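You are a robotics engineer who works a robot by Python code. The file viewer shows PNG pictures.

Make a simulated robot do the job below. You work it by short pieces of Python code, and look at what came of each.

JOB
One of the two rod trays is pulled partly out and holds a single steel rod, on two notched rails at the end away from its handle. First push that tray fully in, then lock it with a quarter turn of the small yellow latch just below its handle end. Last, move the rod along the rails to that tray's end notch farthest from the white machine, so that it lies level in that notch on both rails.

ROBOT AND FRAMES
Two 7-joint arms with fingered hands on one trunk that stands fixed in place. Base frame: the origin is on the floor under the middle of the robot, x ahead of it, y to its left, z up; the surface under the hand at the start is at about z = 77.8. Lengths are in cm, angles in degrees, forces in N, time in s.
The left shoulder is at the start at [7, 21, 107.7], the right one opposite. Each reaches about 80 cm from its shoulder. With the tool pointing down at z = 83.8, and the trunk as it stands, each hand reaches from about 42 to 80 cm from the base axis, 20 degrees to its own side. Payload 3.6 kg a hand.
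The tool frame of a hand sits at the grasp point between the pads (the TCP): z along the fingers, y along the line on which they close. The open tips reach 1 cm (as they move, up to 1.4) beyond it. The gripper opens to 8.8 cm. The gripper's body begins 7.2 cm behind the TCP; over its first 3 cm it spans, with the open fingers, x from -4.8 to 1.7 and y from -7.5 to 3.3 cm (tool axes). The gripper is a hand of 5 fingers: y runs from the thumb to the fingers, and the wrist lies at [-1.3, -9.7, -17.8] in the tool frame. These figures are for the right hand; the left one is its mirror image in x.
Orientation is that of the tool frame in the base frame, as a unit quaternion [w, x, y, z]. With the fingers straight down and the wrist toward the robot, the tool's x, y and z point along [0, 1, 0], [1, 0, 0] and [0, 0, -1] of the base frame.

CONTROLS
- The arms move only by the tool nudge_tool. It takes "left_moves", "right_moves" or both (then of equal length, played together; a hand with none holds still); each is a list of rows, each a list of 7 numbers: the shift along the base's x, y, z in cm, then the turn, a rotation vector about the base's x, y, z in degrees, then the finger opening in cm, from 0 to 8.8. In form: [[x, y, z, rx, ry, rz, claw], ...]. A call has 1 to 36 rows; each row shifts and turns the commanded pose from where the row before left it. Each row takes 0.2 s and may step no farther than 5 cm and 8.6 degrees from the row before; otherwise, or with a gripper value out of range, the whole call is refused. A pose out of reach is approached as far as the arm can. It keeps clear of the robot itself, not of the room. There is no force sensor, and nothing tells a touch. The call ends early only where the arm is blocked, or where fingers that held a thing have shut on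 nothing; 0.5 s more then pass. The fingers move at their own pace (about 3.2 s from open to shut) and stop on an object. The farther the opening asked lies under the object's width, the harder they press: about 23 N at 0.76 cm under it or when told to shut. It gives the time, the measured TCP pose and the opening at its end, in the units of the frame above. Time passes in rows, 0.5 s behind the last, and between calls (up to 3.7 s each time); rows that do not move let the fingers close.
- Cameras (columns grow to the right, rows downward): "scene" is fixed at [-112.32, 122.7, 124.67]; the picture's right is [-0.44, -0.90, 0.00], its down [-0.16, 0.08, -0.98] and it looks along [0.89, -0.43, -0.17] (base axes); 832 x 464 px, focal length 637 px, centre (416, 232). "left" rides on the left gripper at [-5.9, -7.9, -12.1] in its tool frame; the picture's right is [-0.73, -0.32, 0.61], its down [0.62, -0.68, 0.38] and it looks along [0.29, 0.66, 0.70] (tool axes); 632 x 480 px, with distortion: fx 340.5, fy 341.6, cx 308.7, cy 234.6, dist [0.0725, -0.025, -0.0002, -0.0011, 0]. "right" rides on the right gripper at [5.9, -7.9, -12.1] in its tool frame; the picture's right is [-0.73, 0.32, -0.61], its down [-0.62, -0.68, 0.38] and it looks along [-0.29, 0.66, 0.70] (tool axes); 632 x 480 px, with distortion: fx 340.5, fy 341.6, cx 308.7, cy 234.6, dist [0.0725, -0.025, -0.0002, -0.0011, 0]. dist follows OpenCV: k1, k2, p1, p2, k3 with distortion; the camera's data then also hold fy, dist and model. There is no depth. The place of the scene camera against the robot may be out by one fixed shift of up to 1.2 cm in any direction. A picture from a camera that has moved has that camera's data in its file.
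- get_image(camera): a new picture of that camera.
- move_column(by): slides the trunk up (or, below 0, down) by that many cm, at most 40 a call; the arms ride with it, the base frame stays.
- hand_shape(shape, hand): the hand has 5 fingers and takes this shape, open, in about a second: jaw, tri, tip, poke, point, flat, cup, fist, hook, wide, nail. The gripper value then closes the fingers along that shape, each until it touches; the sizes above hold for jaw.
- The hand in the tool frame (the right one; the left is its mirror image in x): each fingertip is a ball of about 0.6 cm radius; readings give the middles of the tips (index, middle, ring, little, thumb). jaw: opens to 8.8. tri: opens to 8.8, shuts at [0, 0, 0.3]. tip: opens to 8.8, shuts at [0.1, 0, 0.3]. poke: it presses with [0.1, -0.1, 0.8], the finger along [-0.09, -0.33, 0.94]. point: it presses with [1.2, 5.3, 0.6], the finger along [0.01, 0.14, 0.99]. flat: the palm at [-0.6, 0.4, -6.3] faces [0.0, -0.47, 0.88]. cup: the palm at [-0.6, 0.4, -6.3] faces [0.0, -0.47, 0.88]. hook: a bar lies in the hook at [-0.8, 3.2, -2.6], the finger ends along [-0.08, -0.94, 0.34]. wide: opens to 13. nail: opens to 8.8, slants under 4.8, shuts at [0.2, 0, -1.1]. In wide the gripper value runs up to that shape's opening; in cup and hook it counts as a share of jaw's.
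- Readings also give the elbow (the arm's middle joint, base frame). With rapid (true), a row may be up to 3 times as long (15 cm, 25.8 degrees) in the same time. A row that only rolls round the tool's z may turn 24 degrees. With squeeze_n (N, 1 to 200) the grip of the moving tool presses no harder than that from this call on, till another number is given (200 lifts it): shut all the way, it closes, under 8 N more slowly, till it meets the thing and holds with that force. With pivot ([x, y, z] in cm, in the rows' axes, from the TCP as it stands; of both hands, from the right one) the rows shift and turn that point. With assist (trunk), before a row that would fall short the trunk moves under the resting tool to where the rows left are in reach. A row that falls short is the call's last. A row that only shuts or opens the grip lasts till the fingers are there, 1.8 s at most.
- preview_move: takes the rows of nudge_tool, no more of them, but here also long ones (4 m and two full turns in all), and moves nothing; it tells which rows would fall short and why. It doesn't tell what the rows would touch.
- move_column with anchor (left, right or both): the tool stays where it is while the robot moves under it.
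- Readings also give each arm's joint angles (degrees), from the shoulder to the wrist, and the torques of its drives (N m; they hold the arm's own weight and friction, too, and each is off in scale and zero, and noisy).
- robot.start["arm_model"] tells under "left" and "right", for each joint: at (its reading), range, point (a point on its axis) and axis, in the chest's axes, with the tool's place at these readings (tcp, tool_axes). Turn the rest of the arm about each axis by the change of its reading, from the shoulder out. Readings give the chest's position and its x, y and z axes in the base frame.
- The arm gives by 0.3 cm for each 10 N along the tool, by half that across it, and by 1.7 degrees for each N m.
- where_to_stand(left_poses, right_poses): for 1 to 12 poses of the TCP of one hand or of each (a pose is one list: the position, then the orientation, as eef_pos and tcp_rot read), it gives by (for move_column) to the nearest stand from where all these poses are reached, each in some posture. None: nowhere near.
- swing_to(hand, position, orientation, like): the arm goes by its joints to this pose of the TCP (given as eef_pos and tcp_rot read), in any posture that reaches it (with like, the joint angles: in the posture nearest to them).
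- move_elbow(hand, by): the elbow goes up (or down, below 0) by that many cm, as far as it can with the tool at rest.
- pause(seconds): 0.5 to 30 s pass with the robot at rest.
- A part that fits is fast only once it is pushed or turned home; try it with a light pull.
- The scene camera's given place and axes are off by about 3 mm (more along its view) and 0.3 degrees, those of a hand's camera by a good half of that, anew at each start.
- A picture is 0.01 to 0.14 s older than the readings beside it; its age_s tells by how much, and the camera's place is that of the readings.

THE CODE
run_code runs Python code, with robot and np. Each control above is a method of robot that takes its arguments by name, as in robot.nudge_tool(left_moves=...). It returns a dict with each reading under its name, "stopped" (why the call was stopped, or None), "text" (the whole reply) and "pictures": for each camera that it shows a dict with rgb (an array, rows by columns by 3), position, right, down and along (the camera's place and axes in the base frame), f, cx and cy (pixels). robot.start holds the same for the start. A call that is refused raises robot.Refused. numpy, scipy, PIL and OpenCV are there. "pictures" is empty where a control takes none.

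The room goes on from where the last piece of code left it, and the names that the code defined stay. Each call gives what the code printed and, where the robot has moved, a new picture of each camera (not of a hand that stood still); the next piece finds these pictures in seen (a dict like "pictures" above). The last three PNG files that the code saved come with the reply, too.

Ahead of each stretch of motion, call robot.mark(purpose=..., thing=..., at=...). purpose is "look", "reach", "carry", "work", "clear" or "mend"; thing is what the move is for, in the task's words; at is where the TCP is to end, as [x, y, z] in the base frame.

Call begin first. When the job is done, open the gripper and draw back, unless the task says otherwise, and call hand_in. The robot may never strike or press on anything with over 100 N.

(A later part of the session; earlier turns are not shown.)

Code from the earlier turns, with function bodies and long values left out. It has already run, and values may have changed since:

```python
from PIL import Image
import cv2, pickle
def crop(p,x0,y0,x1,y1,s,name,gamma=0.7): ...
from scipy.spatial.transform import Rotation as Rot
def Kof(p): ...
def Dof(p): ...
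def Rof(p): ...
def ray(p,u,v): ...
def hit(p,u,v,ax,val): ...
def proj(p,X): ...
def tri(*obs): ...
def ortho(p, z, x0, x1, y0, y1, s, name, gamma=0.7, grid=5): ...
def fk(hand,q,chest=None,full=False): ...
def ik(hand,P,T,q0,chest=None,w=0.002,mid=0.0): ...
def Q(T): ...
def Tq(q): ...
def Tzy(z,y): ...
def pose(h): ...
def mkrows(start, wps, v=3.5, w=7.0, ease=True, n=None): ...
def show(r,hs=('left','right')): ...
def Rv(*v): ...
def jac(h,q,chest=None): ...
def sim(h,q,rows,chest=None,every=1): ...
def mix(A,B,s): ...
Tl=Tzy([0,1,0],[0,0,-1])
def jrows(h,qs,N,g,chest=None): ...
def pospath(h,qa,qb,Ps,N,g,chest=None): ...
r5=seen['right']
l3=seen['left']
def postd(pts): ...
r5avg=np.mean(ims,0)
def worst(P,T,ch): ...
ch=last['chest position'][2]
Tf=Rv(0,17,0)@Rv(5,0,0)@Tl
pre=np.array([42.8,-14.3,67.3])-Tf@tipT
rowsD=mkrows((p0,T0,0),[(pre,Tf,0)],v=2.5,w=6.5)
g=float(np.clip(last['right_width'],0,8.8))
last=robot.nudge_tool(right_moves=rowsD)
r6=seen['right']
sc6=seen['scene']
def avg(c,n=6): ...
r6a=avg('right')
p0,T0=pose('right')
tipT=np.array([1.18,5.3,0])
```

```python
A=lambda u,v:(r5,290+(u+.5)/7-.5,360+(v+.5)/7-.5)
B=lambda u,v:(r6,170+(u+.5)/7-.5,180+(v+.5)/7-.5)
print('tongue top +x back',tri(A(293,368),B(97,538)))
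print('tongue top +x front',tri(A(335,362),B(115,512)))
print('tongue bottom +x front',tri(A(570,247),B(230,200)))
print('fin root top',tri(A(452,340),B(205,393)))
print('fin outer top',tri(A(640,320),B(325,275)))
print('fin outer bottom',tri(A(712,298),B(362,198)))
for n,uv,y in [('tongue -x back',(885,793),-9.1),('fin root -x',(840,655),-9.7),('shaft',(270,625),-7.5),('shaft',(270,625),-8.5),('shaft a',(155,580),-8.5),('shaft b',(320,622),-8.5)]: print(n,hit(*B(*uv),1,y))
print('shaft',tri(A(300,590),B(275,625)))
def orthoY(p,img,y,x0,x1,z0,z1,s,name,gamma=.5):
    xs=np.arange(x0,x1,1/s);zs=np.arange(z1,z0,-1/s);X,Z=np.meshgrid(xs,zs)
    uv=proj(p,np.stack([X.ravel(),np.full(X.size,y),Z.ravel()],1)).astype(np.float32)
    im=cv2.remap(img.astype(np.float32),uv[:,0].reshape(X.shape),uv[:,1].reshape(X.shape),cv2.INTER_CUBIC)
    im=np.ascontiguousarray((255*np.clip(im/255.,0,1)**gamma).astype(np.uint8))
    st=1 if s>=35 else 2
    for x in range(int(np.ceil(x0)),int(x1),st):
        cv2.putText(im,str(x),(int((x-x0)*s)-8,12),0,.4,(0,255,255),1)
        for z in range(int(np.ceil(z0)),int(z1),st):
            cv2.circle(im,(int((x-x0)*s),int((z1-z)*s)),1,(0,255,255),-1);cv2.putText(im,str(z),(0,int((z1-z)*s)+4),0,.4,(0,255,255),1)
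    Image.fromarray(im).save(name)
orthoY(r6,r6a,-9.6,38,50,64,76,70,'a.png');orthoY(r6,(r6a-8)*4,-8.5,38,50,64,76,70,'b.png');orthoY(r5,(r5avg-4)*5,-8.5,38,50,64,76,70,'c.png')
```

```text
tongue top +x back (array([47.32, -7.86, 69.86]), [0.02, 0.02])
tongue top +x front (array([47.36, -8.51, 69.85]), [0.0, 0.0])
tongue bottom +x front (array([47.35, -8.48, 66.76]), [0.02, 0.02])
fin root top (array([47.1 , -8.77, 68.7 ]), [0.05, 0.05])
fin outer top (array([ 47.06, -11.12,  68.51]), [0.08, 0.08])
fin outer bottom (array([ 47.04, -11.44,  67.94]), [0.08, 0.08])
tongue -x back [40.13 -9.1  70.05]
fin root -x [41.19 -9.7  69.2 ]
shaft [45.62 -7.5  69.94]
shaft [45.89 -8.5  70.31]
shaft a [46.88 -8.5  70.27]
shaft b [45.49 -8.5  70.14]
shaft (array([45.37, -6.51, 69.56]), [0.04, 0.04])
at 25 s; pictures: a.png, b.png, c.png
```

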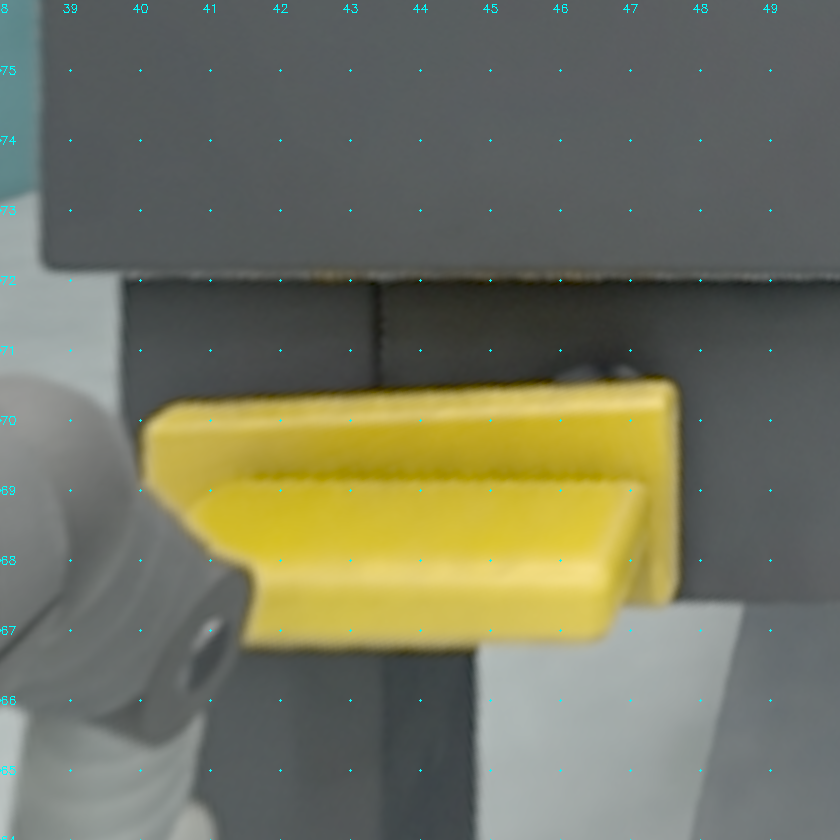

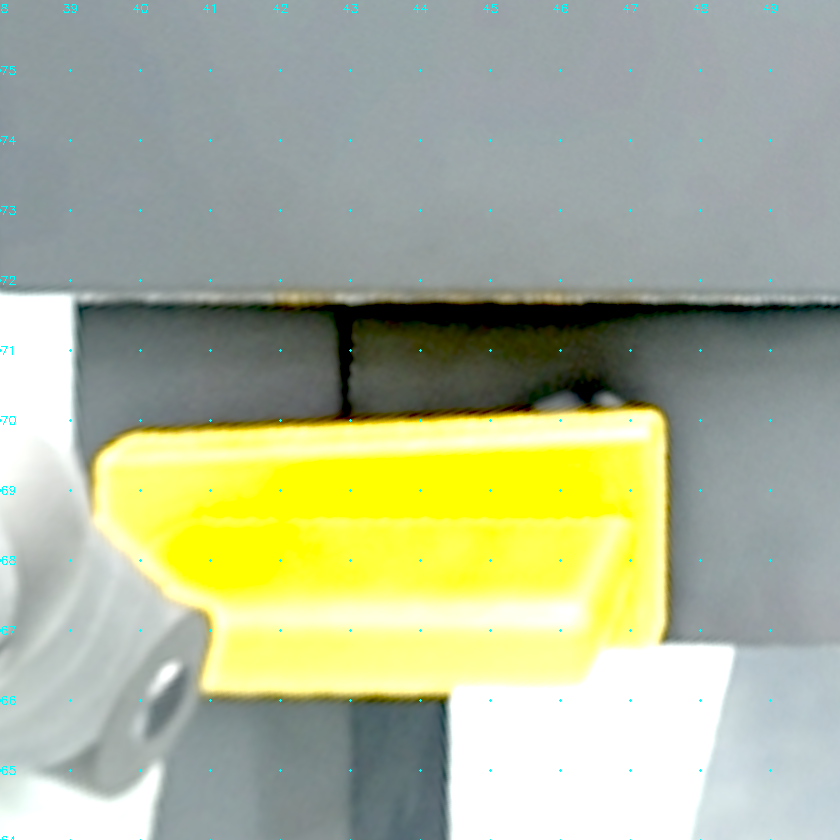

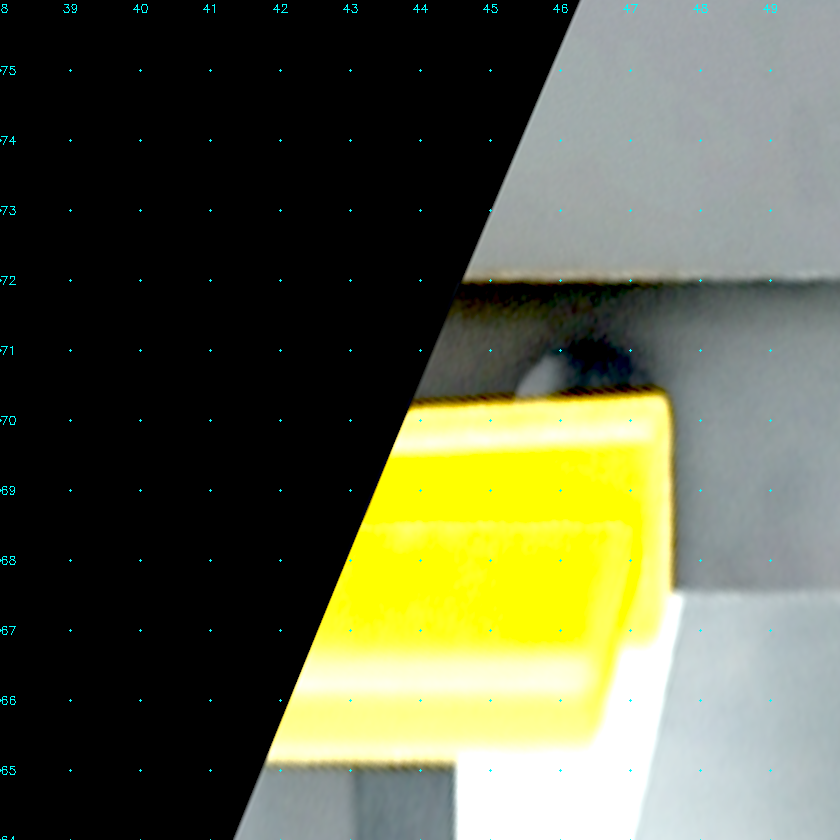

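```python
piv=np.array([45.7,-10.15,68.25])
def tipat(th,off=1.1,r=3.9):
    t=np.radians(th);return piv+r*np.array([-np.cos(t),0,np.sin(t)])+off*np.array([-np.sin(t),0,-np.cos(t)])
def Tat(th): return Rv(0,17+th*0.2,0)@Rv(10,0,0)@Tl
def wp(th,off=1.1,dy=0): return (tipat(th,off)+[0,dy,0]-Tat(th)@tipT,Tat(th),0)
def direct(start,ws):
    W=[start]+ws
    return [[*map(float,W[i+1][0]-W[i][0]),*map(float,np.degrees(Rot.from_matrix(W[i+1][1]@W[i][1].T).as_rotvec())),float(W[i+1][2])] for i in range(len(ws))]
rowsE=mkrows((p0,T0,0),[wp(0,1.7,-2.2),wp(0,1.65)],v=1.1,w=3)
rowsF=direct(wp(0,1.65),[wp(0,1.3)]+[wp(a) for a in (3,9,16,24,32,40,48,56,64,71,78,83,87,90)])
q=sim('right',last['right_joint angles'],rowsE+rowsF,ch,2)
print(robot.preview_move(right_moves=rowsE+rowsF)['text'])
```

```text
1 [ 42.8 -14.5  72.4] [ 29.  31. -56.  45. 121. -72.  76.] err 0.00 elb [ 21.7 -34.6  99.3] post 10.8
3 [ 42.1 -13.2  71.9] [ 27.  28. -54.  41. 123. -74.  72.] err 0.00 elb [ 21.4 -33.3  98.4] post 11.5
5 [ 42.1 -11.5  71.9] [ 27.  27. -55.  43. 123. -71.  74.] err 0.00 elb [ 21.3 -33.   98.2] post 11.5
7 [ 42.1 -11.1  72.3] [ 27.  28. -55.  45. 122. -71.  75.] err 0.00 elb [ 21.1 -33.3  98.2] post 11.2
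9 [ 42.2 -11.1  73.1] [ 27.  29. -55.  48. 123. -71.  79.] err 0.00 elb [ 21.  -34.   98.5] post 10.7
11 [ 42.5 -11.1  74.1] [ 27.  30. -56.  50. 123. -72.  83.] err 0.00 elb [ 21.2 -34.4  98.9] post 10.6
13 [ 43.1 -11.1  75.1] [ 29.  31. -57.  50. 123. -73.  87.] err 0.00 elb [ 21.8 -34.6  99.3] post 11.0
15 [ 44.  -11.1  76. ] [ 31.  30. -57.  49. 124. -76.  91.] err 0.00 elb [ 22.7 -34.2  99.7] post 11.7
17 [ 45.  -11.1  76.6] [ 34.  28. -58.  45. 124. -79.  93.] err 0.00 elb [ 23.8 -33.4 100.1] post 12.5
19 [ 46.  -11.1  77. ] [ 37.  27. -61.  40. 127. -81.  93.] err 0.00 elb [ 25.2 -32.5 100.7] post 13.4
21 [ 46.6 -11.1  77.1] [ 41.  26. -71.  36. 135. -81.  92.] err 0.00 elb [ 26.6 -32.  101.6] post 14.1
every row is in reach
right fingertips at the last pose, as now bent (base frame): [[44.7, -10.2, 72.2], [45.9, -15.9, 77.4], [44.9, -16.4, 78.2], [44.1, -16.8, 78.7], [46.2, -12.8, 73.8]]
at 25 s; pictures: scene
```

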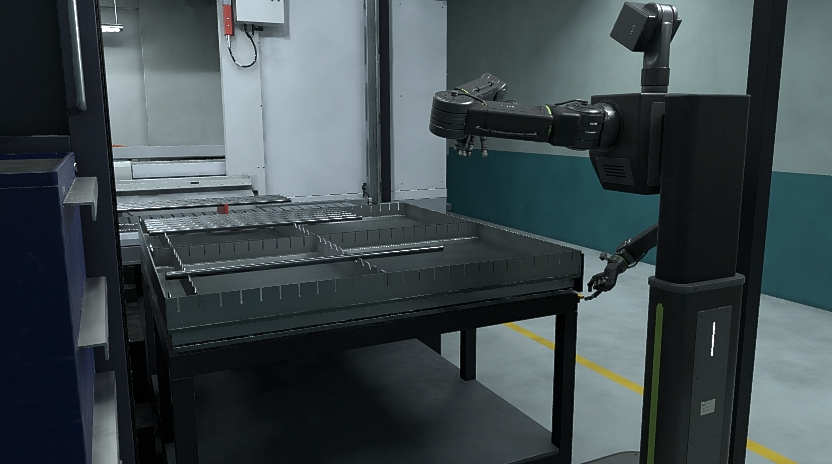

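```python
def Tat(th): return Rv(0,17+th*0.07,0)@Rv(10,0,0)@Tl
robot.mark(purpose='reach',thing='small yellow latch',at=[float(a) for a in wp(0,1.65)[0]])
last=robot.nudge_tool(right_moves=rowsE);show(last,['right']);print(last['right_fingertips'])
p0,T0=pose('right');print('tip',p0+T0@tipT,tipat(0,1.65))
crop(avg('scene'),560,260,630,315,14,'b.png',0.55)
```

```text
t 26.6 stopped None chest [0.22, 0.14, 122.69]
  right eef_pos [42.27, -11.17, 71.98]
  right tcp_rot [0.758, -0.635, 0.113, 0.097]
  right width 8.06
  right joint angles [26.7, 27.0, -54.4, 43.5, 122.0, -71.5, 74.3]
  right joint torques [9.13, 3.65, 2.56, 2.38, 0.56, -0.31, -0.01]
  right elbow [21.34, -32.89, 97.93]
[[1.16, 5.32, -0.01], [-0.78, -0.61, -4.85], [-2.13, -0.78, -5.19], [-3.16, -0.86, -5.57], [1.47, 2.57, -2.14]]
tip [ 41.86 -10.24  66.65] [ 41.8  -10.15  66.6 ]
at 27 s; pictures: scene, right, b.png
```

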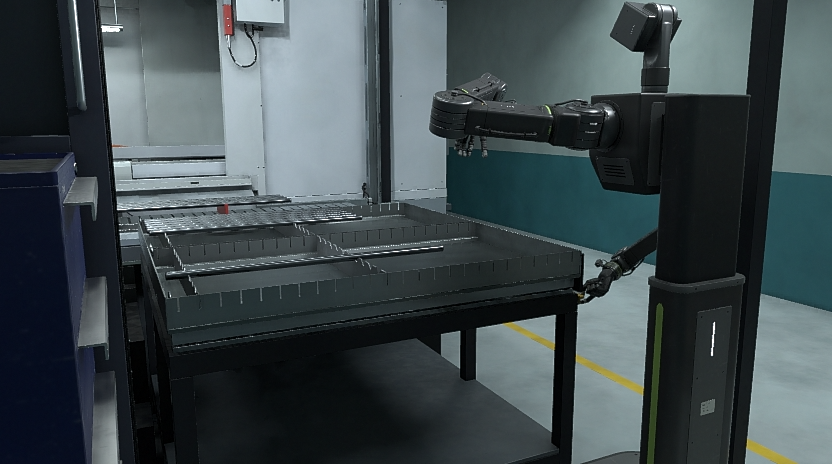

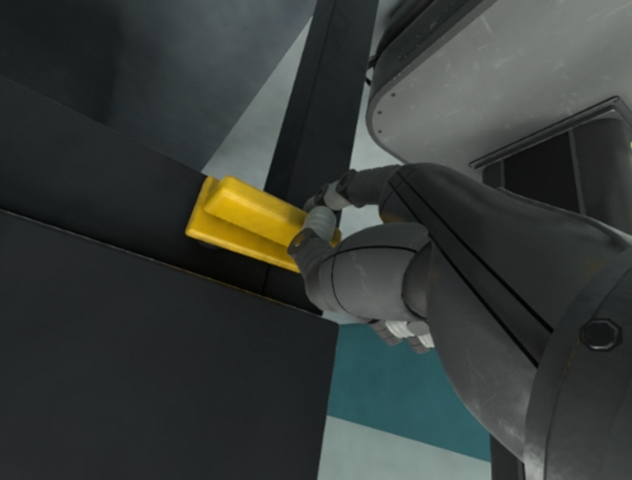

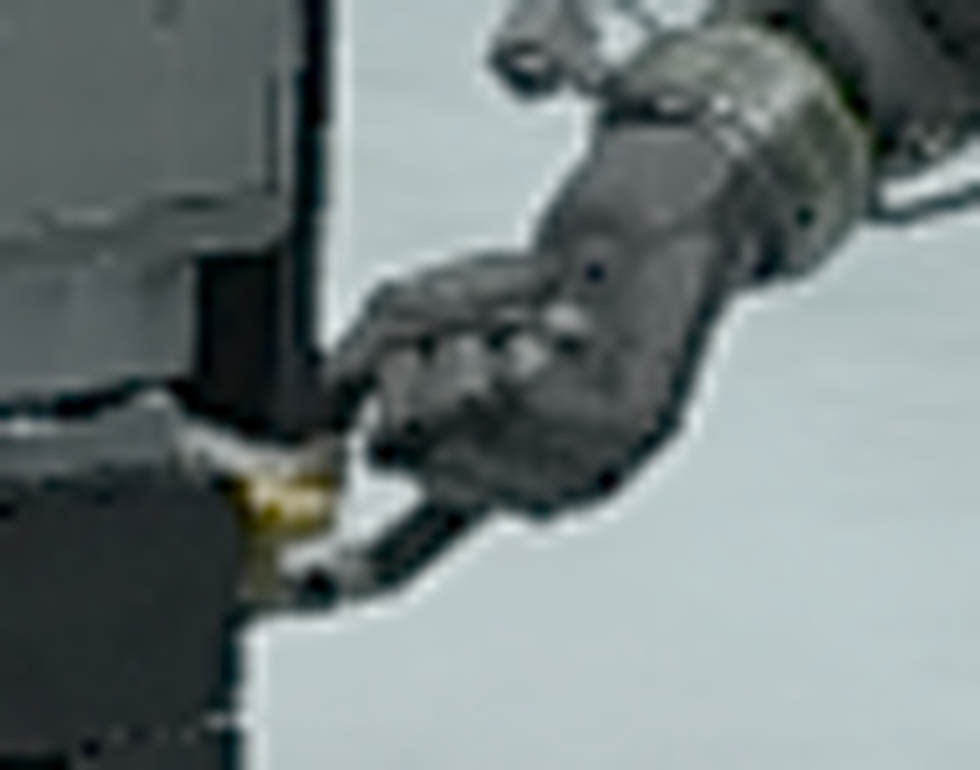

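```python
r7=seen['right']
rowsF=direct(wp(0,1.65),[wp(0,1.3)]+[wp(a) for a in (3,9,16,23,30,37,44,51,58,65,72,78,83,87,90)])
robot.mark(purpose='work',thing='quarter turn of the small yellow latch',at=[float(a) for a in wp(90)[0]])
last=robot.nudge_tool(right_moves=rowsF);show(last,['right']);print(last['right_fingertips'])
p0,T0=pose('right');print('tip',p0+T0@last['right_fingertips'][0],tipat(90))
r8=robot.get_image(camera='right')['pictures']['right']
orthoY(r8,r8['rgb'],-8.6,38,52,64,78,60,'a.png')
crop(avg('scene'),560,260,630,315,14,'b.png',0.55)
```

```text
t 30.2 stopped None chest [0.23, 0.14, 122.67]
  right eef_pos [45.63, -11.1, 77.43]
  right tcp_rot [0.75, -0.629, 0.158, 0.134]
  right width 8.06
  right joint angles [32.9, 31.0, -58.2, 50.8, 124.4, -73.9, 88.7]
  right joint torques [12.51, 3.87, 3.99, 2.1, 0.95, -0.02, -0.07]
  right elbow [23.32, -34.84, 100.44]
[[1.12, 5.25, 0.02], [-0.78, -0.61, -4.85], [-2.13, -0.78, -5.19], [-3.16, -0.86, -5.57], [1.47, 2.57, -2.14]]
tip [ 44.56 -10.17  72.25] [ 44.6  -10.15  72.15]
at 30 s; pictures: scene, right, a.png, b.png
```

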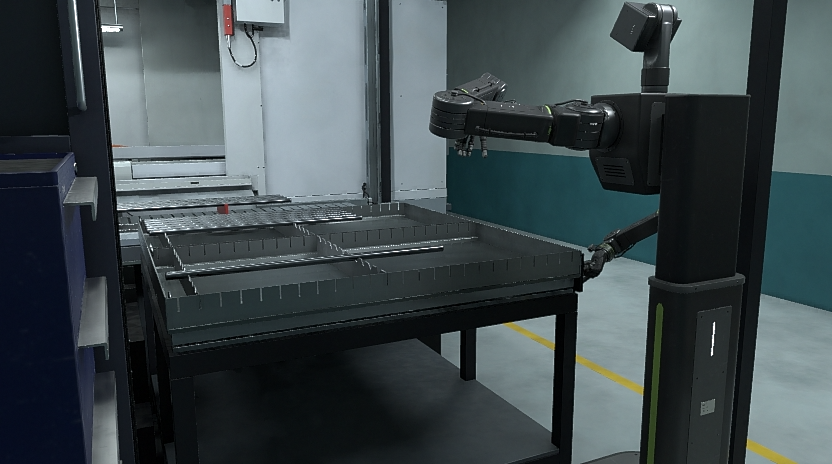

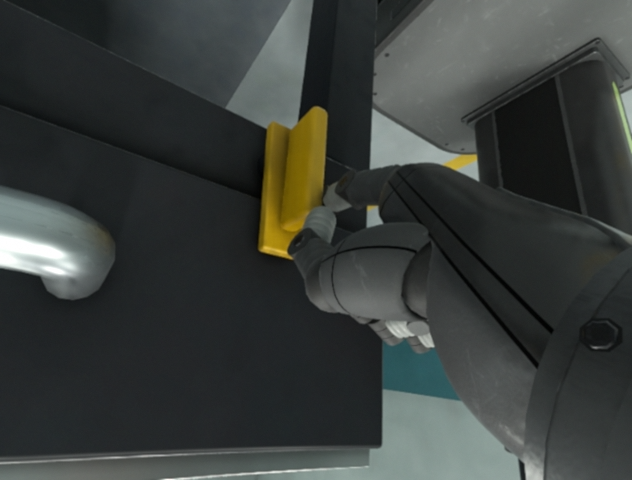

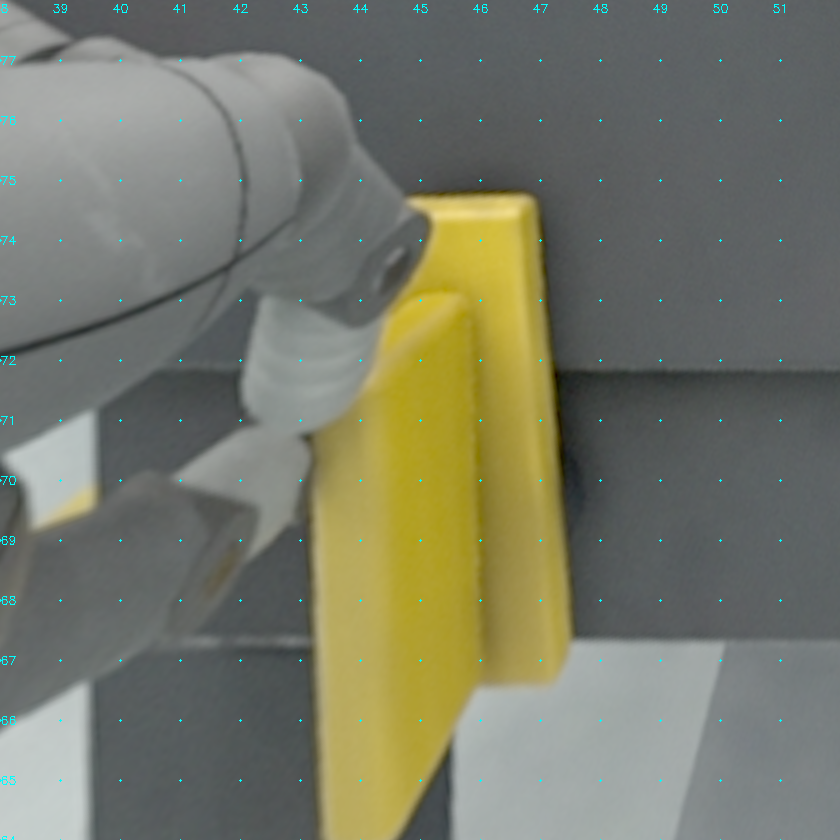

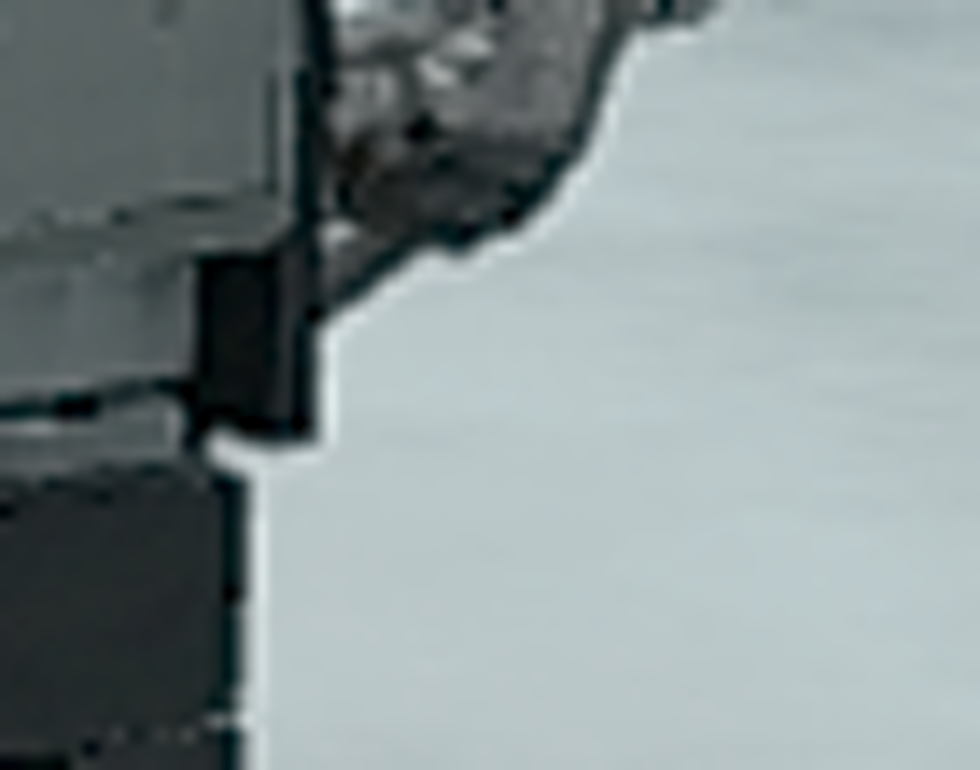

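```python
last=robot.nudge_tool(right_moves=[[0.18,0,0,0,0,0,0],[0.15,0,0,0,0,0,0]]);show(last,['right']);print(last['right_fingertips'])
r9=robot.get_image(camera='right')['pictures']['right']
orthoY(r9,r9['rgb'],-8.6,38,52,64,78,60,'a.png')
l4=robot.get_image(camera='left')['pictures']['left'];l4a=avg('left')
crop(l4a,80,250,420,480,3.5,'b.png');crop(l3,130,200,400,480,4,'c.png')
```

```text
t 30.9 stopped None chest [0.17, 0.18, 122.83]
  right eef_pos [45.8, -11.11, 77.35]
  right tcp_rot [0.749, -0.629, 0.158, 0.134]
  right width 0.01
  right joint angles [33.3, 30.6, -58.2, 49.8, 124.4, -74.4, 88.6]
  right joint torques [13.37, 3.96, 4.79, 2.01, 1.02, 0.32, -0.13]
  right elbow [23.56, -34.14, 100.48]
[[1.06, 5.25, 0.04], [-0.78, -0.61, -4.85], [-2.13, -0.78, -5.19], [-3.16, -0.86, -5.57], [1.47, 2.57, -2.14]]
at 31 s; pictures: scene, right, a.png, b.png, c.png
```

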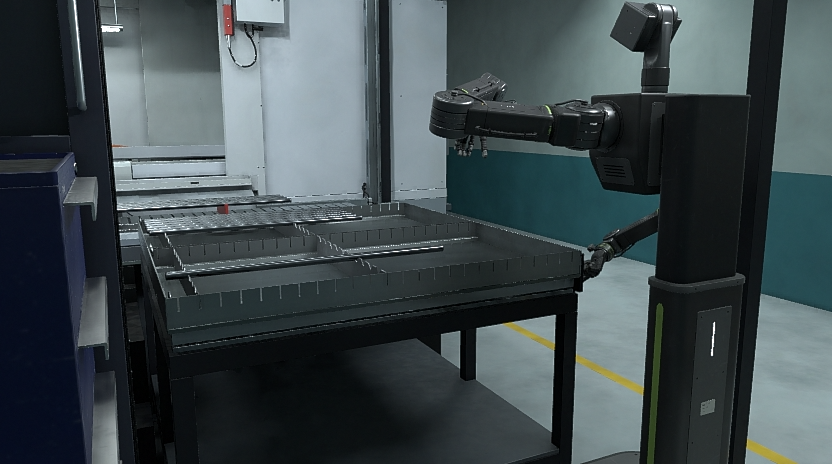

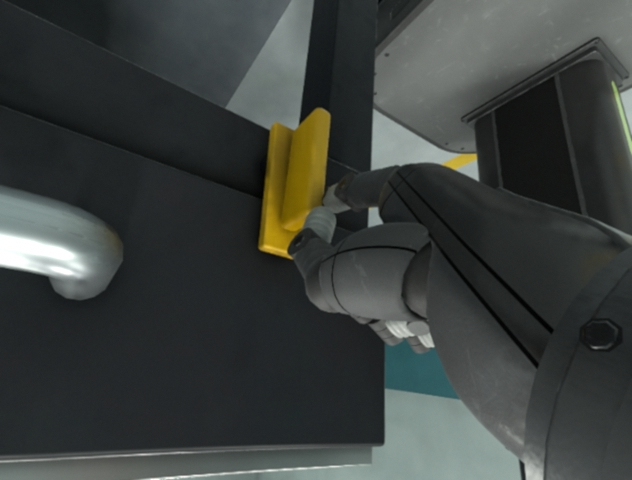

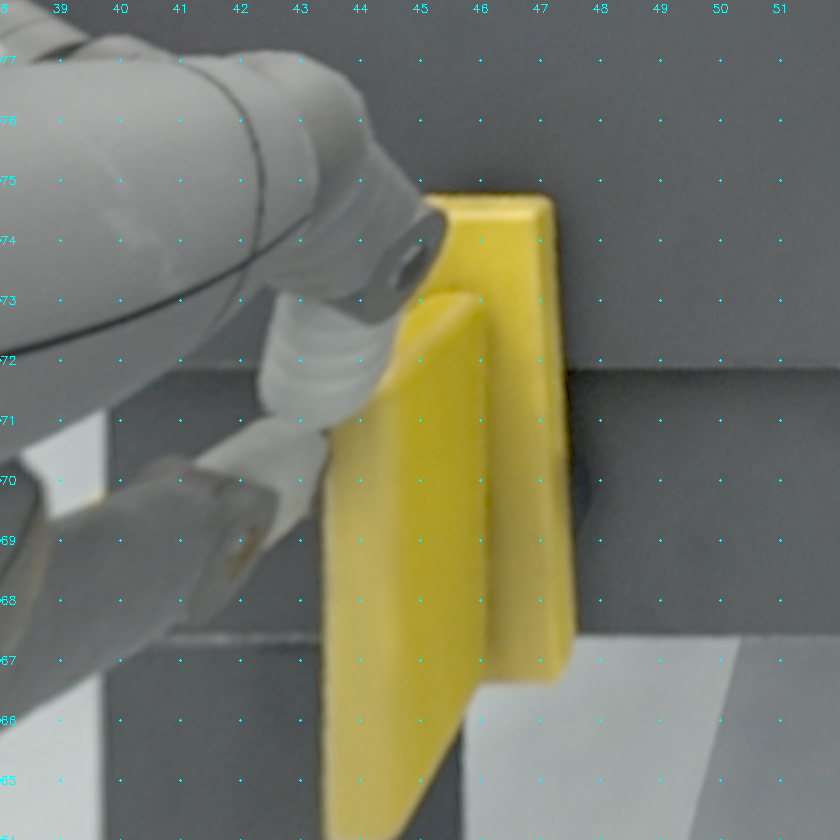

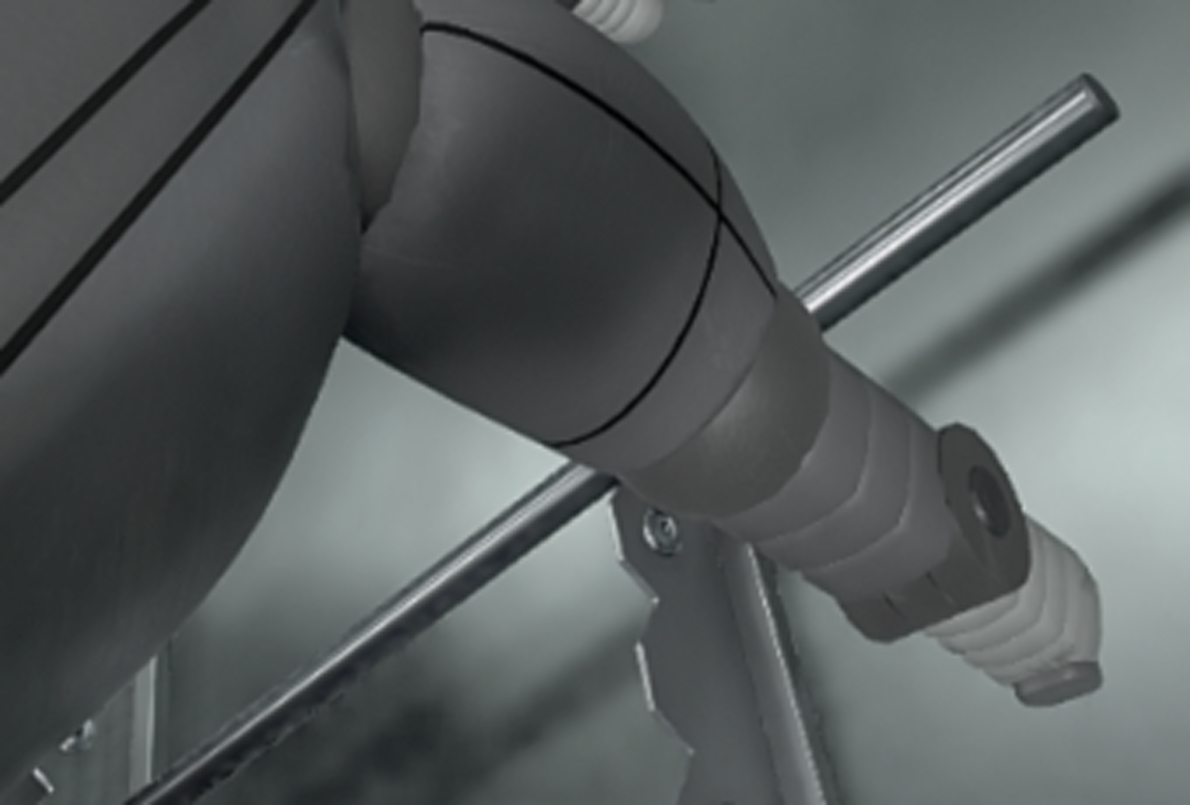

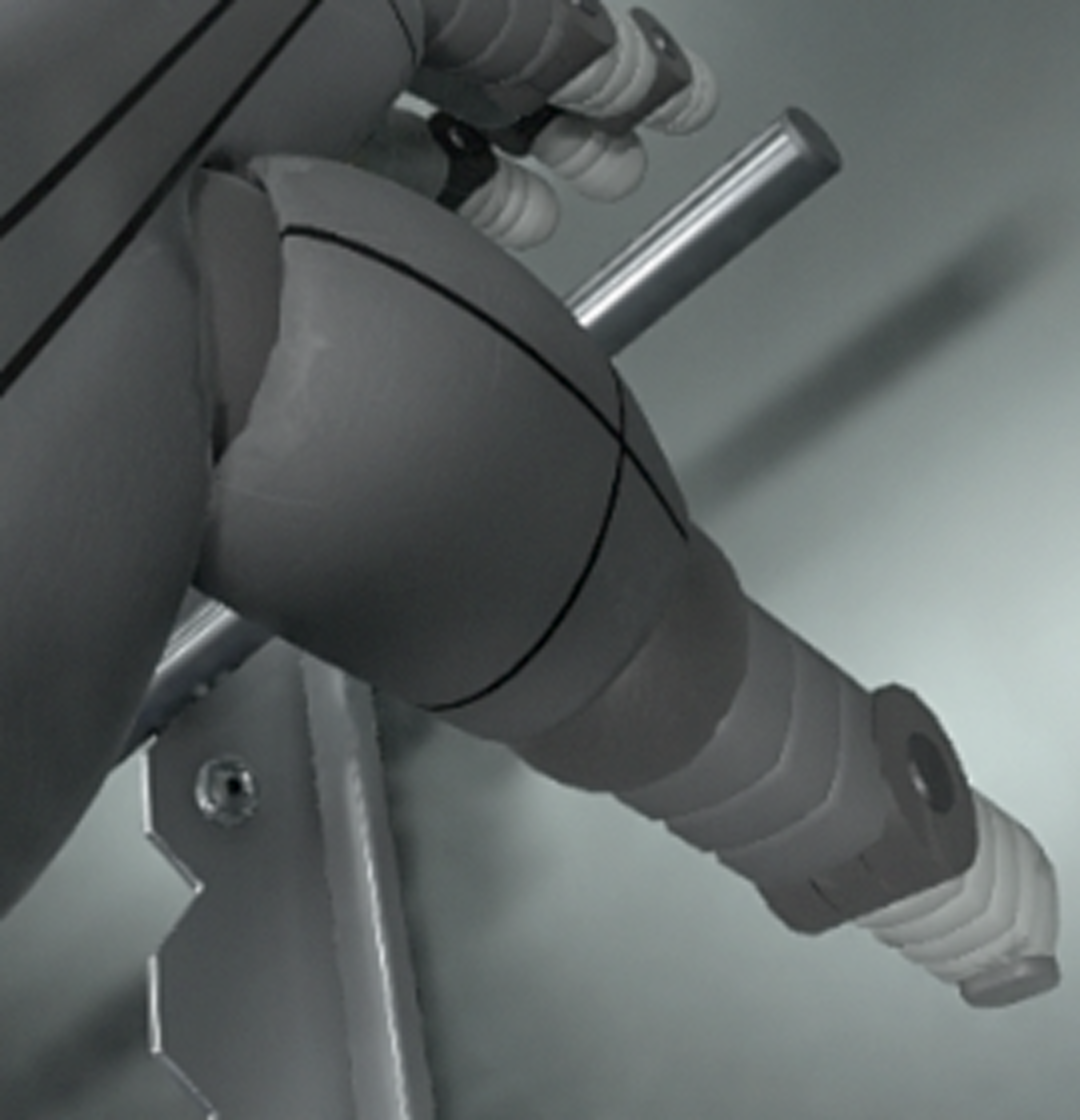

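```python
A=lambda u,v:(l4,80+(u+.5)/3.5-.5,250+(v+.5)/3.5-.5)
B=lambda u,v:(l3,130+(u+.5)/4-.5,200+(v+.5)/4-.5)
print('rod end',tri(A(1102,96),B(815,139)))
print('rod dia',np.linalg.norm(hit(*B(788,108),1,30)-hit(*B(841,168),1,30)))
print('V',tri(A(655,599),B(200,888)),'flat',tri(A(622,560),B(147,830)),tri(A(639,643),B(154,957)),tri(A(652,709),B(157,1048)),'bolt',tri(A(662,530),B(228,792)))
print('V2',hit(*A(692,750),1,58))
sa=avg('scene');sc7=robot.get_image(camera='scene')['pictures']['scene']
crop(sa,140,235,230,315,12,'a.png',0.6);crop(sa,310,225,460,285,8,'b.png',0.6)
ortho(l4,85.0,25,110,-20,115,9,'c.png')
```

```text
rod end (array([59.43, 29.55, 85.33]), [0.01, 0.01])
rod dia 2.208003459976672
V (array([53.92, 57.89, 83.66]), [0.02, 0.02]) flat (array([55.28, 57.44, 85.66]), [0.01, 0.01]) (array([52.14, 57.8 , 85.3 ]), [0.07, 0.07]) (array([49.84, 57.75, 85.37]), [0.0, 0.0]) bolt (array([56.53, 57.38, 82.84]), [0.06, 0.06])
V2 [48.39 58.   83.31]
at 31 s; pictures: a.png, b.png, c.png
```

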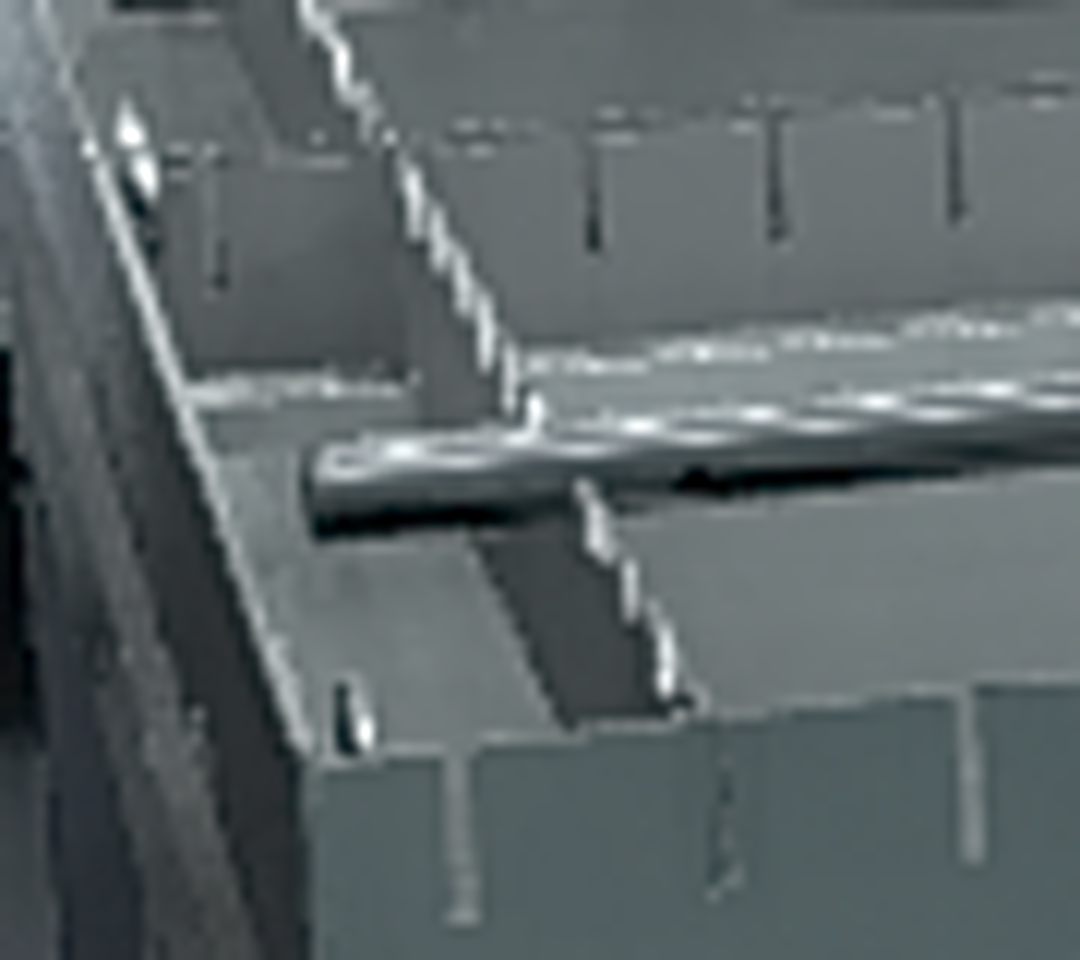

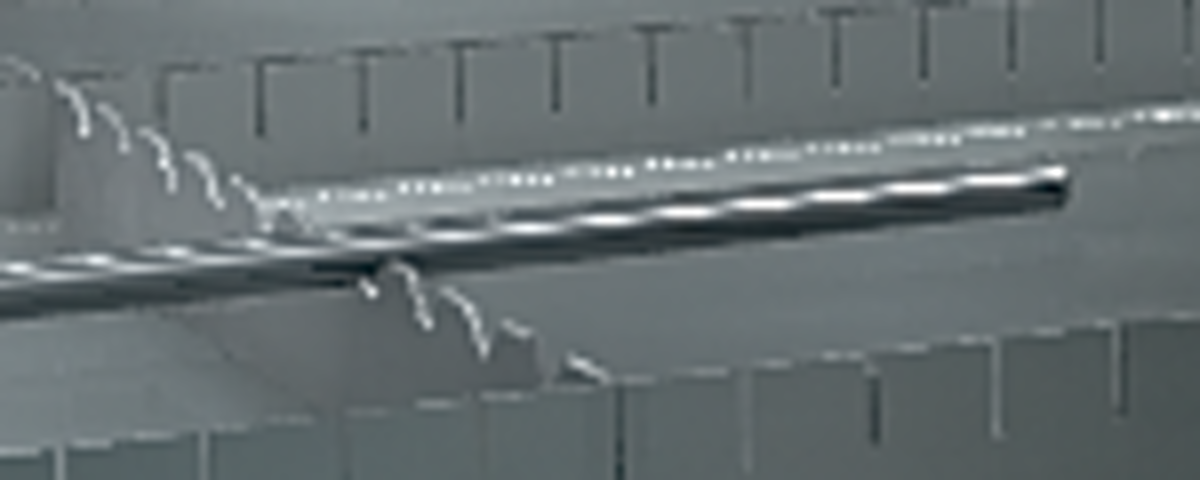

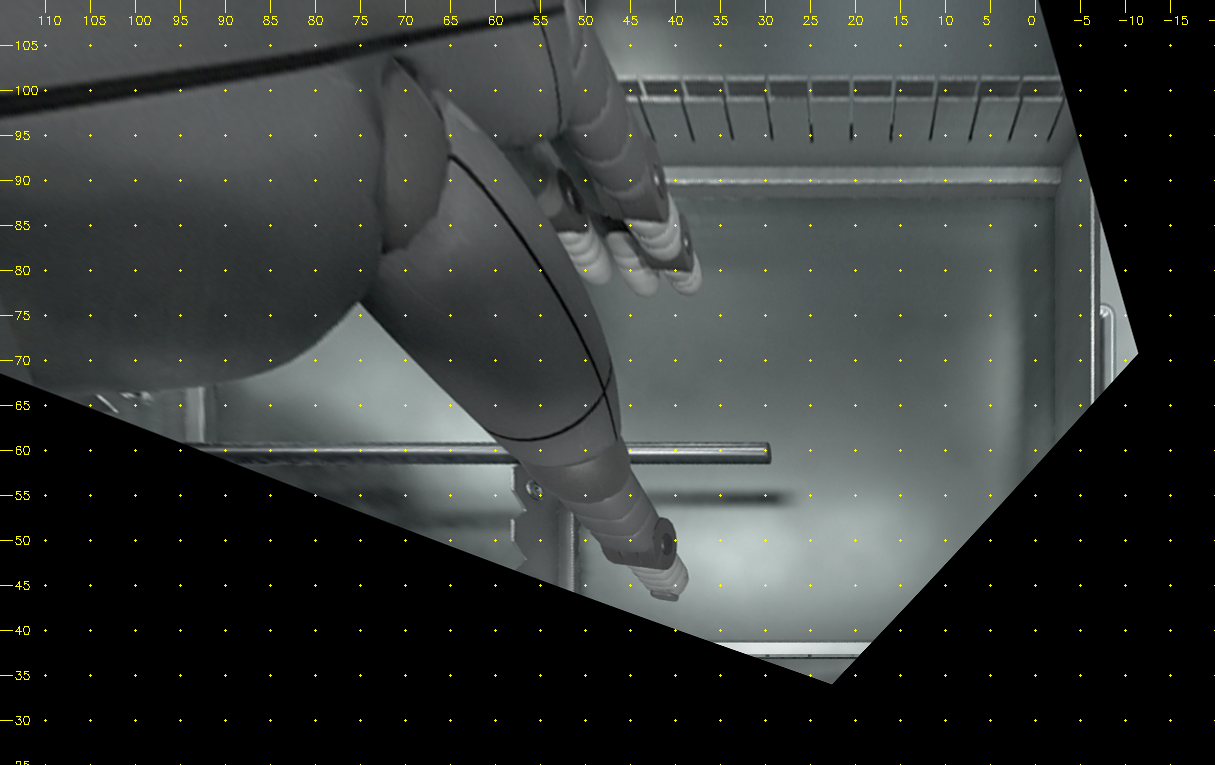

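```python
print('rod far end',hit(sc7,140+312/12-.5,235+495/12-.5,0,59.5),'near end',hit(sc7,310+1068/8-.5,225+188/8-.5,0,59.5))
Td=Tzy([0,0,-1],[1,0,0])
def Tg(a,b): return Rv(0,-b,0)@Rv(a,0,0)@Td
for chh in (101,105):
 for h,y,z0,As in (('left',71,-1.0,(10,15,20,25)),('right',33,-.3,(25,30,35,40))):
  for a in As:
    o=[]
    for b in (15,20,25,30):
        T=Tg(a,b);P=np.array([59.5,y,85.3])-T@[0,0,z0];sg=1 if h=='left' else -1
        w=P+T@[1.3*sg,-9.7,-17.8];o.append((round(float(np.linalg.norm(w-[7,21*sg,chh])),1),round(float((P+T@[-5.9*sg,-7.9,-12.1])[2]),1)))
    print(chh,h,a,o)
```

```text
rod far end [ 59.5  111.17  85.22] near end [59.5  30.15 85.4 ]
101 left 10 [(62.0, 92.8), (61.4, 91.9), (60.8, 90.9), (60.4, 89.9)]
101 left 15 [(60.9, 92.1), (60.3, 91.2), (59.8, 90.3), (59.3, 89.3)]
101 left 20 [(59.9, 91.4), (59.3, 90.5), (58.8, 89.6), (58.4, 88.6)]
101 left 25 [(59.0, 90.6), (58.3, 89.7), (57.8, 88.8), (57.5, 87.9)]
101 right 25 [(60.1, 96.0), (59.5, 95.0), (59.0, 93.9), (58.7, 92.8)]
101 right 30 [(59.3, 96.0), (58.8, 95.0), (58.3, 93.9), (58.0, 92.8)]
101 right 35 [(58.6, 95.9), (58.1, 94.9), (57.8, 93.8), (57.5, 92.7)]
101 right 40 [(58.1, 95.6), (57.6, 94.7), (57.3, 93.6), (57.2, 92.5)]
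105 left 10 [(62.3, 92.8), (61.7, 91.9), (61.3, 90.9), (61.0, 89.9)]
105 left 15 [(61.2, 92.1), (60.7, 91.2), (60.2, 90.3), (59.9, 89.3)]
105 left 20 [(60.2, 91.4), (59.7, 90.5), (59.2, 89.6), (58.9, 88.6)]
105 left 25 [(59.3, 90.6), (58.8, 89.7), (58.4, 88.8), (58.1, 87.9)]
105 right 25 [(60.4, 96.0), (59.9, 95.0), (59.6, 93.9), (59.3, 92.8)]
105 right 30 [(59.7, 96.0), (59.3, 95.0), (58.9, 93.9), (58.7, 92.8)]
105 right 35 [(59.1, 95.9), (58.7, 94.9), (58.4, 93.8), (58.3, 92.7)]
105 right 40 [(58.6, 95.6), (58.3, 94.7), (58.1, 93.6), (58.0, 92.5)]
at 31 s; pictures: none, as the robot has not moved
```

```python
ch=last['chest position'][2]
pr,Tr=pose('right');pl,Tl0=pose('left')
TL=Tg(22,25);TR=Tg(35,25)
rodL=np.array([59.5,71,85.3]);rodR=np.array([59.5,33,85.3]);zL=-1.0;zR=-0.3
gL=rodL-TL@[0,0,zL];gR=rodR-TR@[0,0,zR]
preL=gL-TL[:,2]*7;preR=gR-TR[:,2]*11
print(gL,gR,preL,preR)
rowsG=mkrows((pr,Tr,0),[([45.3,-14.3,77.8],Tr,0),([53,-15,87],mix(Tr,TR,.22),0),([60,-8,94],mix(Tr,TR,.5),0),([59,10,96],mix(Tr,TR,.8),0),(preR,TR,0)],v=2.6,w=6)
q=sim('right',last['right_joint angles'],rowsG,ch)
rowsH=mkrows((pl,Tl0,8.8),[(preL+[0,0,20],TL,6)],n=len(rowsG))
ql=sim('left',last['left_joint angles'],rowsH,ch,4)
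print(robot.preview_move(right_moves=rowsG,left_moves=rowsH)['text'])
for dz in range(0,21,4): q,e=ik('right',preR,TR,q,ch-dz,w=.003)
print(q,fk('right',q,ch-20,True)[2][3])
print(robot.where_to_stand(left_poses=[[*map(float,gL),*map(float,Q(TL))]],right_poses=[[*map(float,gR),*map(float,Q(TR))]])['text'])
```

```text
[59.89 71.37 84.46] [59.6  33.17 85.08] [57.15 68.75 90.34] [55.8  26.86 93.24]
1 [ 45.5 -12.2  77.6] [ 33.  32. -58.  50. 125. -75.  88.] err 0.00 elb [ 23.2 -35.1 100.7] post 11.5
2 [ 45.2 -14.1  77.9] [ 33.  34. -57.  50. 125. -77.  87.] err 0.00 elb [ 22.9 -36.  101.1] post 10.9
3 [ 45.5 -14.5  78.7] [ 33.  36. -57.  54. 124. -75.  86.] err 0.00 elb [ 22.6 -37.  101.7] post 10.1
4 [ 46.6 -14.7  80.2] [ 35.  38. -58.  59. 121. -73.  86.] err 0.00 elb [ 22.8 -38.  102.6] post 9.8
5 [ 48.3 -14.9  82.2] [ 37.  39. -58.  62. 118. -71.  86.] err 0.00 elb [ 23.5 -38.6 103.6] post 9.9
6 [ 50.1 -15.   84.2] [ 40.  40. -58.  64. 115. -70.  86.] err 0.00 elb [ 24.4 -38.9 104.7] post 10.2
7 [ 51.9 -15.   86.1] [ 43.  40. -58.  65. 113. -70.  86.] err 0.00 elb [ 25.2 -39.  105.8] post 10.5
8 [ 53.2 -15.   87.6] [ 46.  41. -58.  67. 110. -68.  85.] err 0.00 elb [ 25.8 -39.2 106.6] post 10.7
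9 [ 54.5 -14.7  88.8] [ 48.  41. -59.  68. 107. -67.  84.] err 0.00 elb [ 26.4 -39.2 107.3] post 10.9
10 [ 55.8 -14.   90. ] [ 50.  40. -59.  69. 103. -65.  83.] err 0.00 elb [ 27.1 -38.9 107.9] post 11.3
11 [ 57.1 -13.   91.2] [ 52.  39. -60.  71. 100. -64.  83.] err 0.00 elb [ 27.9 -38.5 108.4] post 11.7
12 [ 58.3 -11.8  92.2] [ 54.  38. -61.  72.  96. -61.  83.] err 0.00 elb [ 28.6 -38.  108.9] post 12.1
13 [ 59.2 -10.5  93.1] [ 56.  37. -62.  74.  92. -59.  83.] err 0.00 elb [ 29.2 -37.5 109.3] post 12.5
14 [59.8 -9.1 93.8] [ 57.  36. -63.  76.  87. -57.  84.] err 0.00 elb [ 29.6 -37.1 109.6] post 12.7
15 [59.9 -7.7 94.3] [ 57.  36. -64.  79.  82. -54.  86.] err 0.00 elb [ 29.9 -36.9 109.7] post 12.9
16 [59.9 -5.9 94.7] [ 58.  35. -66.  82.  75. -52.  88.] err 0.00 elb [ 30.1 -36.5 109.7] post 13.1
17 [59.8 -3.8 95.1] [ 58.  34. -67.  85.  68. -50.  91.] err 0.00 elb [ 30.6 -35.8 109.6] post 13.5
18 [59.7 -1.3 95.5] [ 59.  31. -68.  87.  60. -49.  95.] err 0.00 elb [ 31.1 -34.7 109.4] post 14.0
19 [59.5  1.3 95.8] [ 59.  28. -70.  89.  51. -49.  98.] err 0.00 elb [ 31.7 -33.2 109.1] post 14.6
20 [59.4  4.  96. ] [ 59.  25. -71.  89.  43. -49. 100.] err 0.00 elb [ 32.2 -31.5 108.6] post 15.3
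21 [59.2  6.7 96.1] [ 59.  21. -72.  89.  35. -50. 102.] err 0.00 elb [ 32.7 -29.6 108.2] post 15.9
22 [59.   9.3 96.2] [ 58.  17. -74.  88.  28. -50. 103.] err 0.00 elb [ 33.1 -27.6 107.8] post 16.5
23 [58.7 11.8 96.2] [ 58.  14. -75.  86.  21. -50. 104.] err 0.00 elb [ 33.3 -25.6 107.5] post 17.0
24 [58.4 14.2 96. ] [ 58.  10. -76.  84.  16. -51. 105.] err 0.00 elb [ 33.4 -23.5 107.1] post 17.4
25 [58.  16.7 95.7] [ 58.   6. -78.  81.  10. -50. 106.] err 0.00 elb [ 33.3 -21.4 106.8] post 17.7
26 [57.5 19.2 95.3] [ 57.   2. -79.  78.   4. -50. 107.] err 0.00 elb [ 33.1 -19.1 106.6] post 17.8
27 [56.9 21.7 94.8] [ 56.  -3. -81.  74.  -2. -49. 108.] err 0.00 elb [ 32.6 -16.8 106.3] post 17.8
28 [56.4 24.2 94.2] [ 56.  -7. -83.  69.  -7. -48. 109.] err 0.00 elb [ 32.  -14.4 106.2] post 17.8
29 [55.9 26.  93.7] [ 55. -11. -84.  64. -11. -47. 111.] err 0.00 elb [ 31.5 -12.5 106.2] post 17.8
30 [55.7 26.8 93.5] [ 55. -12. -85.  62. -14. -46. 111.] err 0.00 elb [ 31.2 -11.6 106.2] post 17.8
1 [ 44.6  27.3 114.7] [105.  77. -85. 131.  75. -80.  55.] err 0.00 elb [ 16.5  50.2 125.6] post 59.8
5 [ 46.2  32.8 114.2] [103.  83. -87. 127.  71. -75.  46.] err 0.00 elb [ 13.5  51.1 124.6] post 59.8
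9 [ 48.   38.7 113.6] [102.  88. -88. 121.  67. -69.  36.] err 0.00 elb [ 11.1  51.6 123.8] post 59.8
13 [ 49.8  44.7 113. ] [100.  90. -89. 114.  65. -61.  28.] err 0.00 elb [  9.6  51.7 123.4] post 59.8
17 [ 51.6  50.6 112.3] [ 99.  91. -91. 105.  64. -52.  20.] err 0.00 elb [  9.1  51.8 123.1] post 59.8
21 [ 53.3  56.6 111.7] [ 97.  90. -93.  94.  66. -42.  12.] err 0.00 elb [  9.7  51.7 123.1] post 59.8
25 [ 55.1  62.5 111.1] [ 95.  87. -94.  81.  72. -32.   1.] err 0.00 elb [ 11.3  51.5 123. ] post 59.8
29 [ 56.7  68.1 110.6] [ 92.  82. -95.  65.  88. -23. -18.] err 0.00 elb [ 14.   51.  122.9] post 59.8
30 [ 56.9  68.6 110.5] [ 92.  82. -95.  63.  91. -22. -21.] err 0.00 elb [ 14.3  50.9 122.9] post 59.8
every row is in reach
left fingertips at the last pose, as now bent (base frame): [[61.5, 68.3, 112.2], [61.4, 69.6, 112.6], [61.1, 70.8, 113.3], [60.1, 71.4, 115.0], [52.4, 68.7, 108.2]]
right fingertips at the last pose, as now bent (base frame): [[60.5, 27.8, 96.1], [54.0, 23.4, 96.2], [54.0, 22.1, 95.8], [54.1, 21.1, 95.5], [57.2, 26.8, 96.8]]
[ 73.17 -11.26 -73.4   78.    10.34 -64.27  94.73] [ 35.49 -12.31  95.1 ]
by: None
at 31 s; pictures: scene
```

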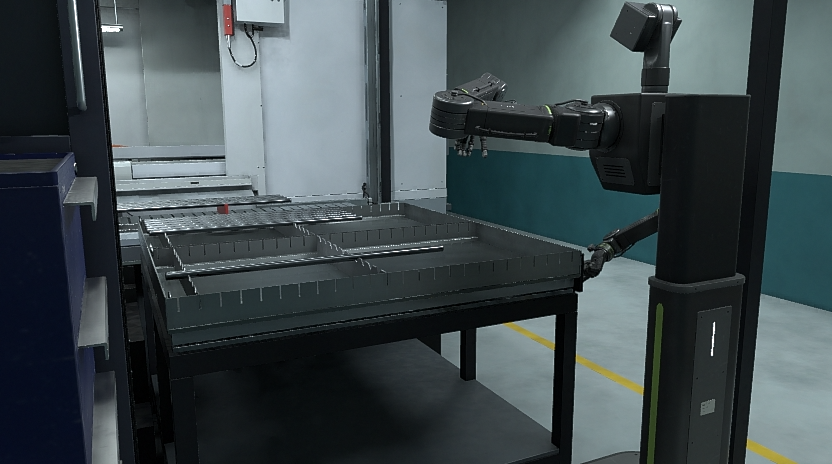

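```python
def wts(h,P,T): return robot.where_to_stand(**{h+'_poses':[[*map(float,P),*map(float,Q(T))]]})['text'].replace('\n',' ')
for a,b in ((15,25),(18,30),(22,25),(25,20),(28,20)):
    T=Tg(a,b);print('L',a,b,wts('left',np.array([59.5,70.3,85.3])-T@[0,0,zL],T))
for x in (59.5,42.7):
  for a,b in ((35,25),(45,25),(55,10),(45,0),(60,0),(60,-20)):
    T=Tg(a,b);P=np.array([x,33,85.3])-T@[0,0,zR];qq,e=ik('right',P,T,np.array([73,-11,-73,78,10,-64,94.]),103);print('R',x,a,b,wts('right',P,T),qq.round(),round(e,2))
```

```text
L 15 25 by: None
L 18 30 by: None
L 22 25 by: None
L 25 20 by: None
L 28 20 by: None
R 59.5 35 25 by: None [ 76. -23. -90.  49.  10. -44. 110.] 1.41
R 59.5 45 25 by: -40.0 [ 73. -23. -89.  45.   2. -34. 119.] 0.1
R 59.5 55 10 by: -30.0 [ 67. -23. -72.  42.  19. -28.  99.] 0.0
R 59.5 45 0 by: None [ 81. -23. -90.  41.  52. -35.  97.] 1.38
R 59.5 60 0 by: None [ 70. -23. -73.  39.  37. -26.  95.] 0.01
R 59.5 60 -20 by: None [ 81. -23. -90.  33.  84. -30.  87.] 1.28
R 42.7 35 25 by: -30.0 [ 61. -22. -87.  82.  -5. -76. 108.] 0.0
R 42.7 45 25 by: -20.0 [ 57. -17. -85.  86. -12. -67. 113.] 0.0
R 42.7 55 10 by: -20.0 [ 52. -15. -78.  87.  -3. -60. 114.] 0.0
R 42.7 45 0 by: -20.0 [ 58. -19. -74.  83.  14. -70. 107.] 0.0
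R 42.7 60 0 by: -20.0 [ 50. -14. -73.  87.   4. -57. 115.] 0.0
R 42.7 60 -20 by: -20.0 [ 51. -17. -66.  83.  23. -63. 113.] 0.0
at 31 s; pictures: scene
```

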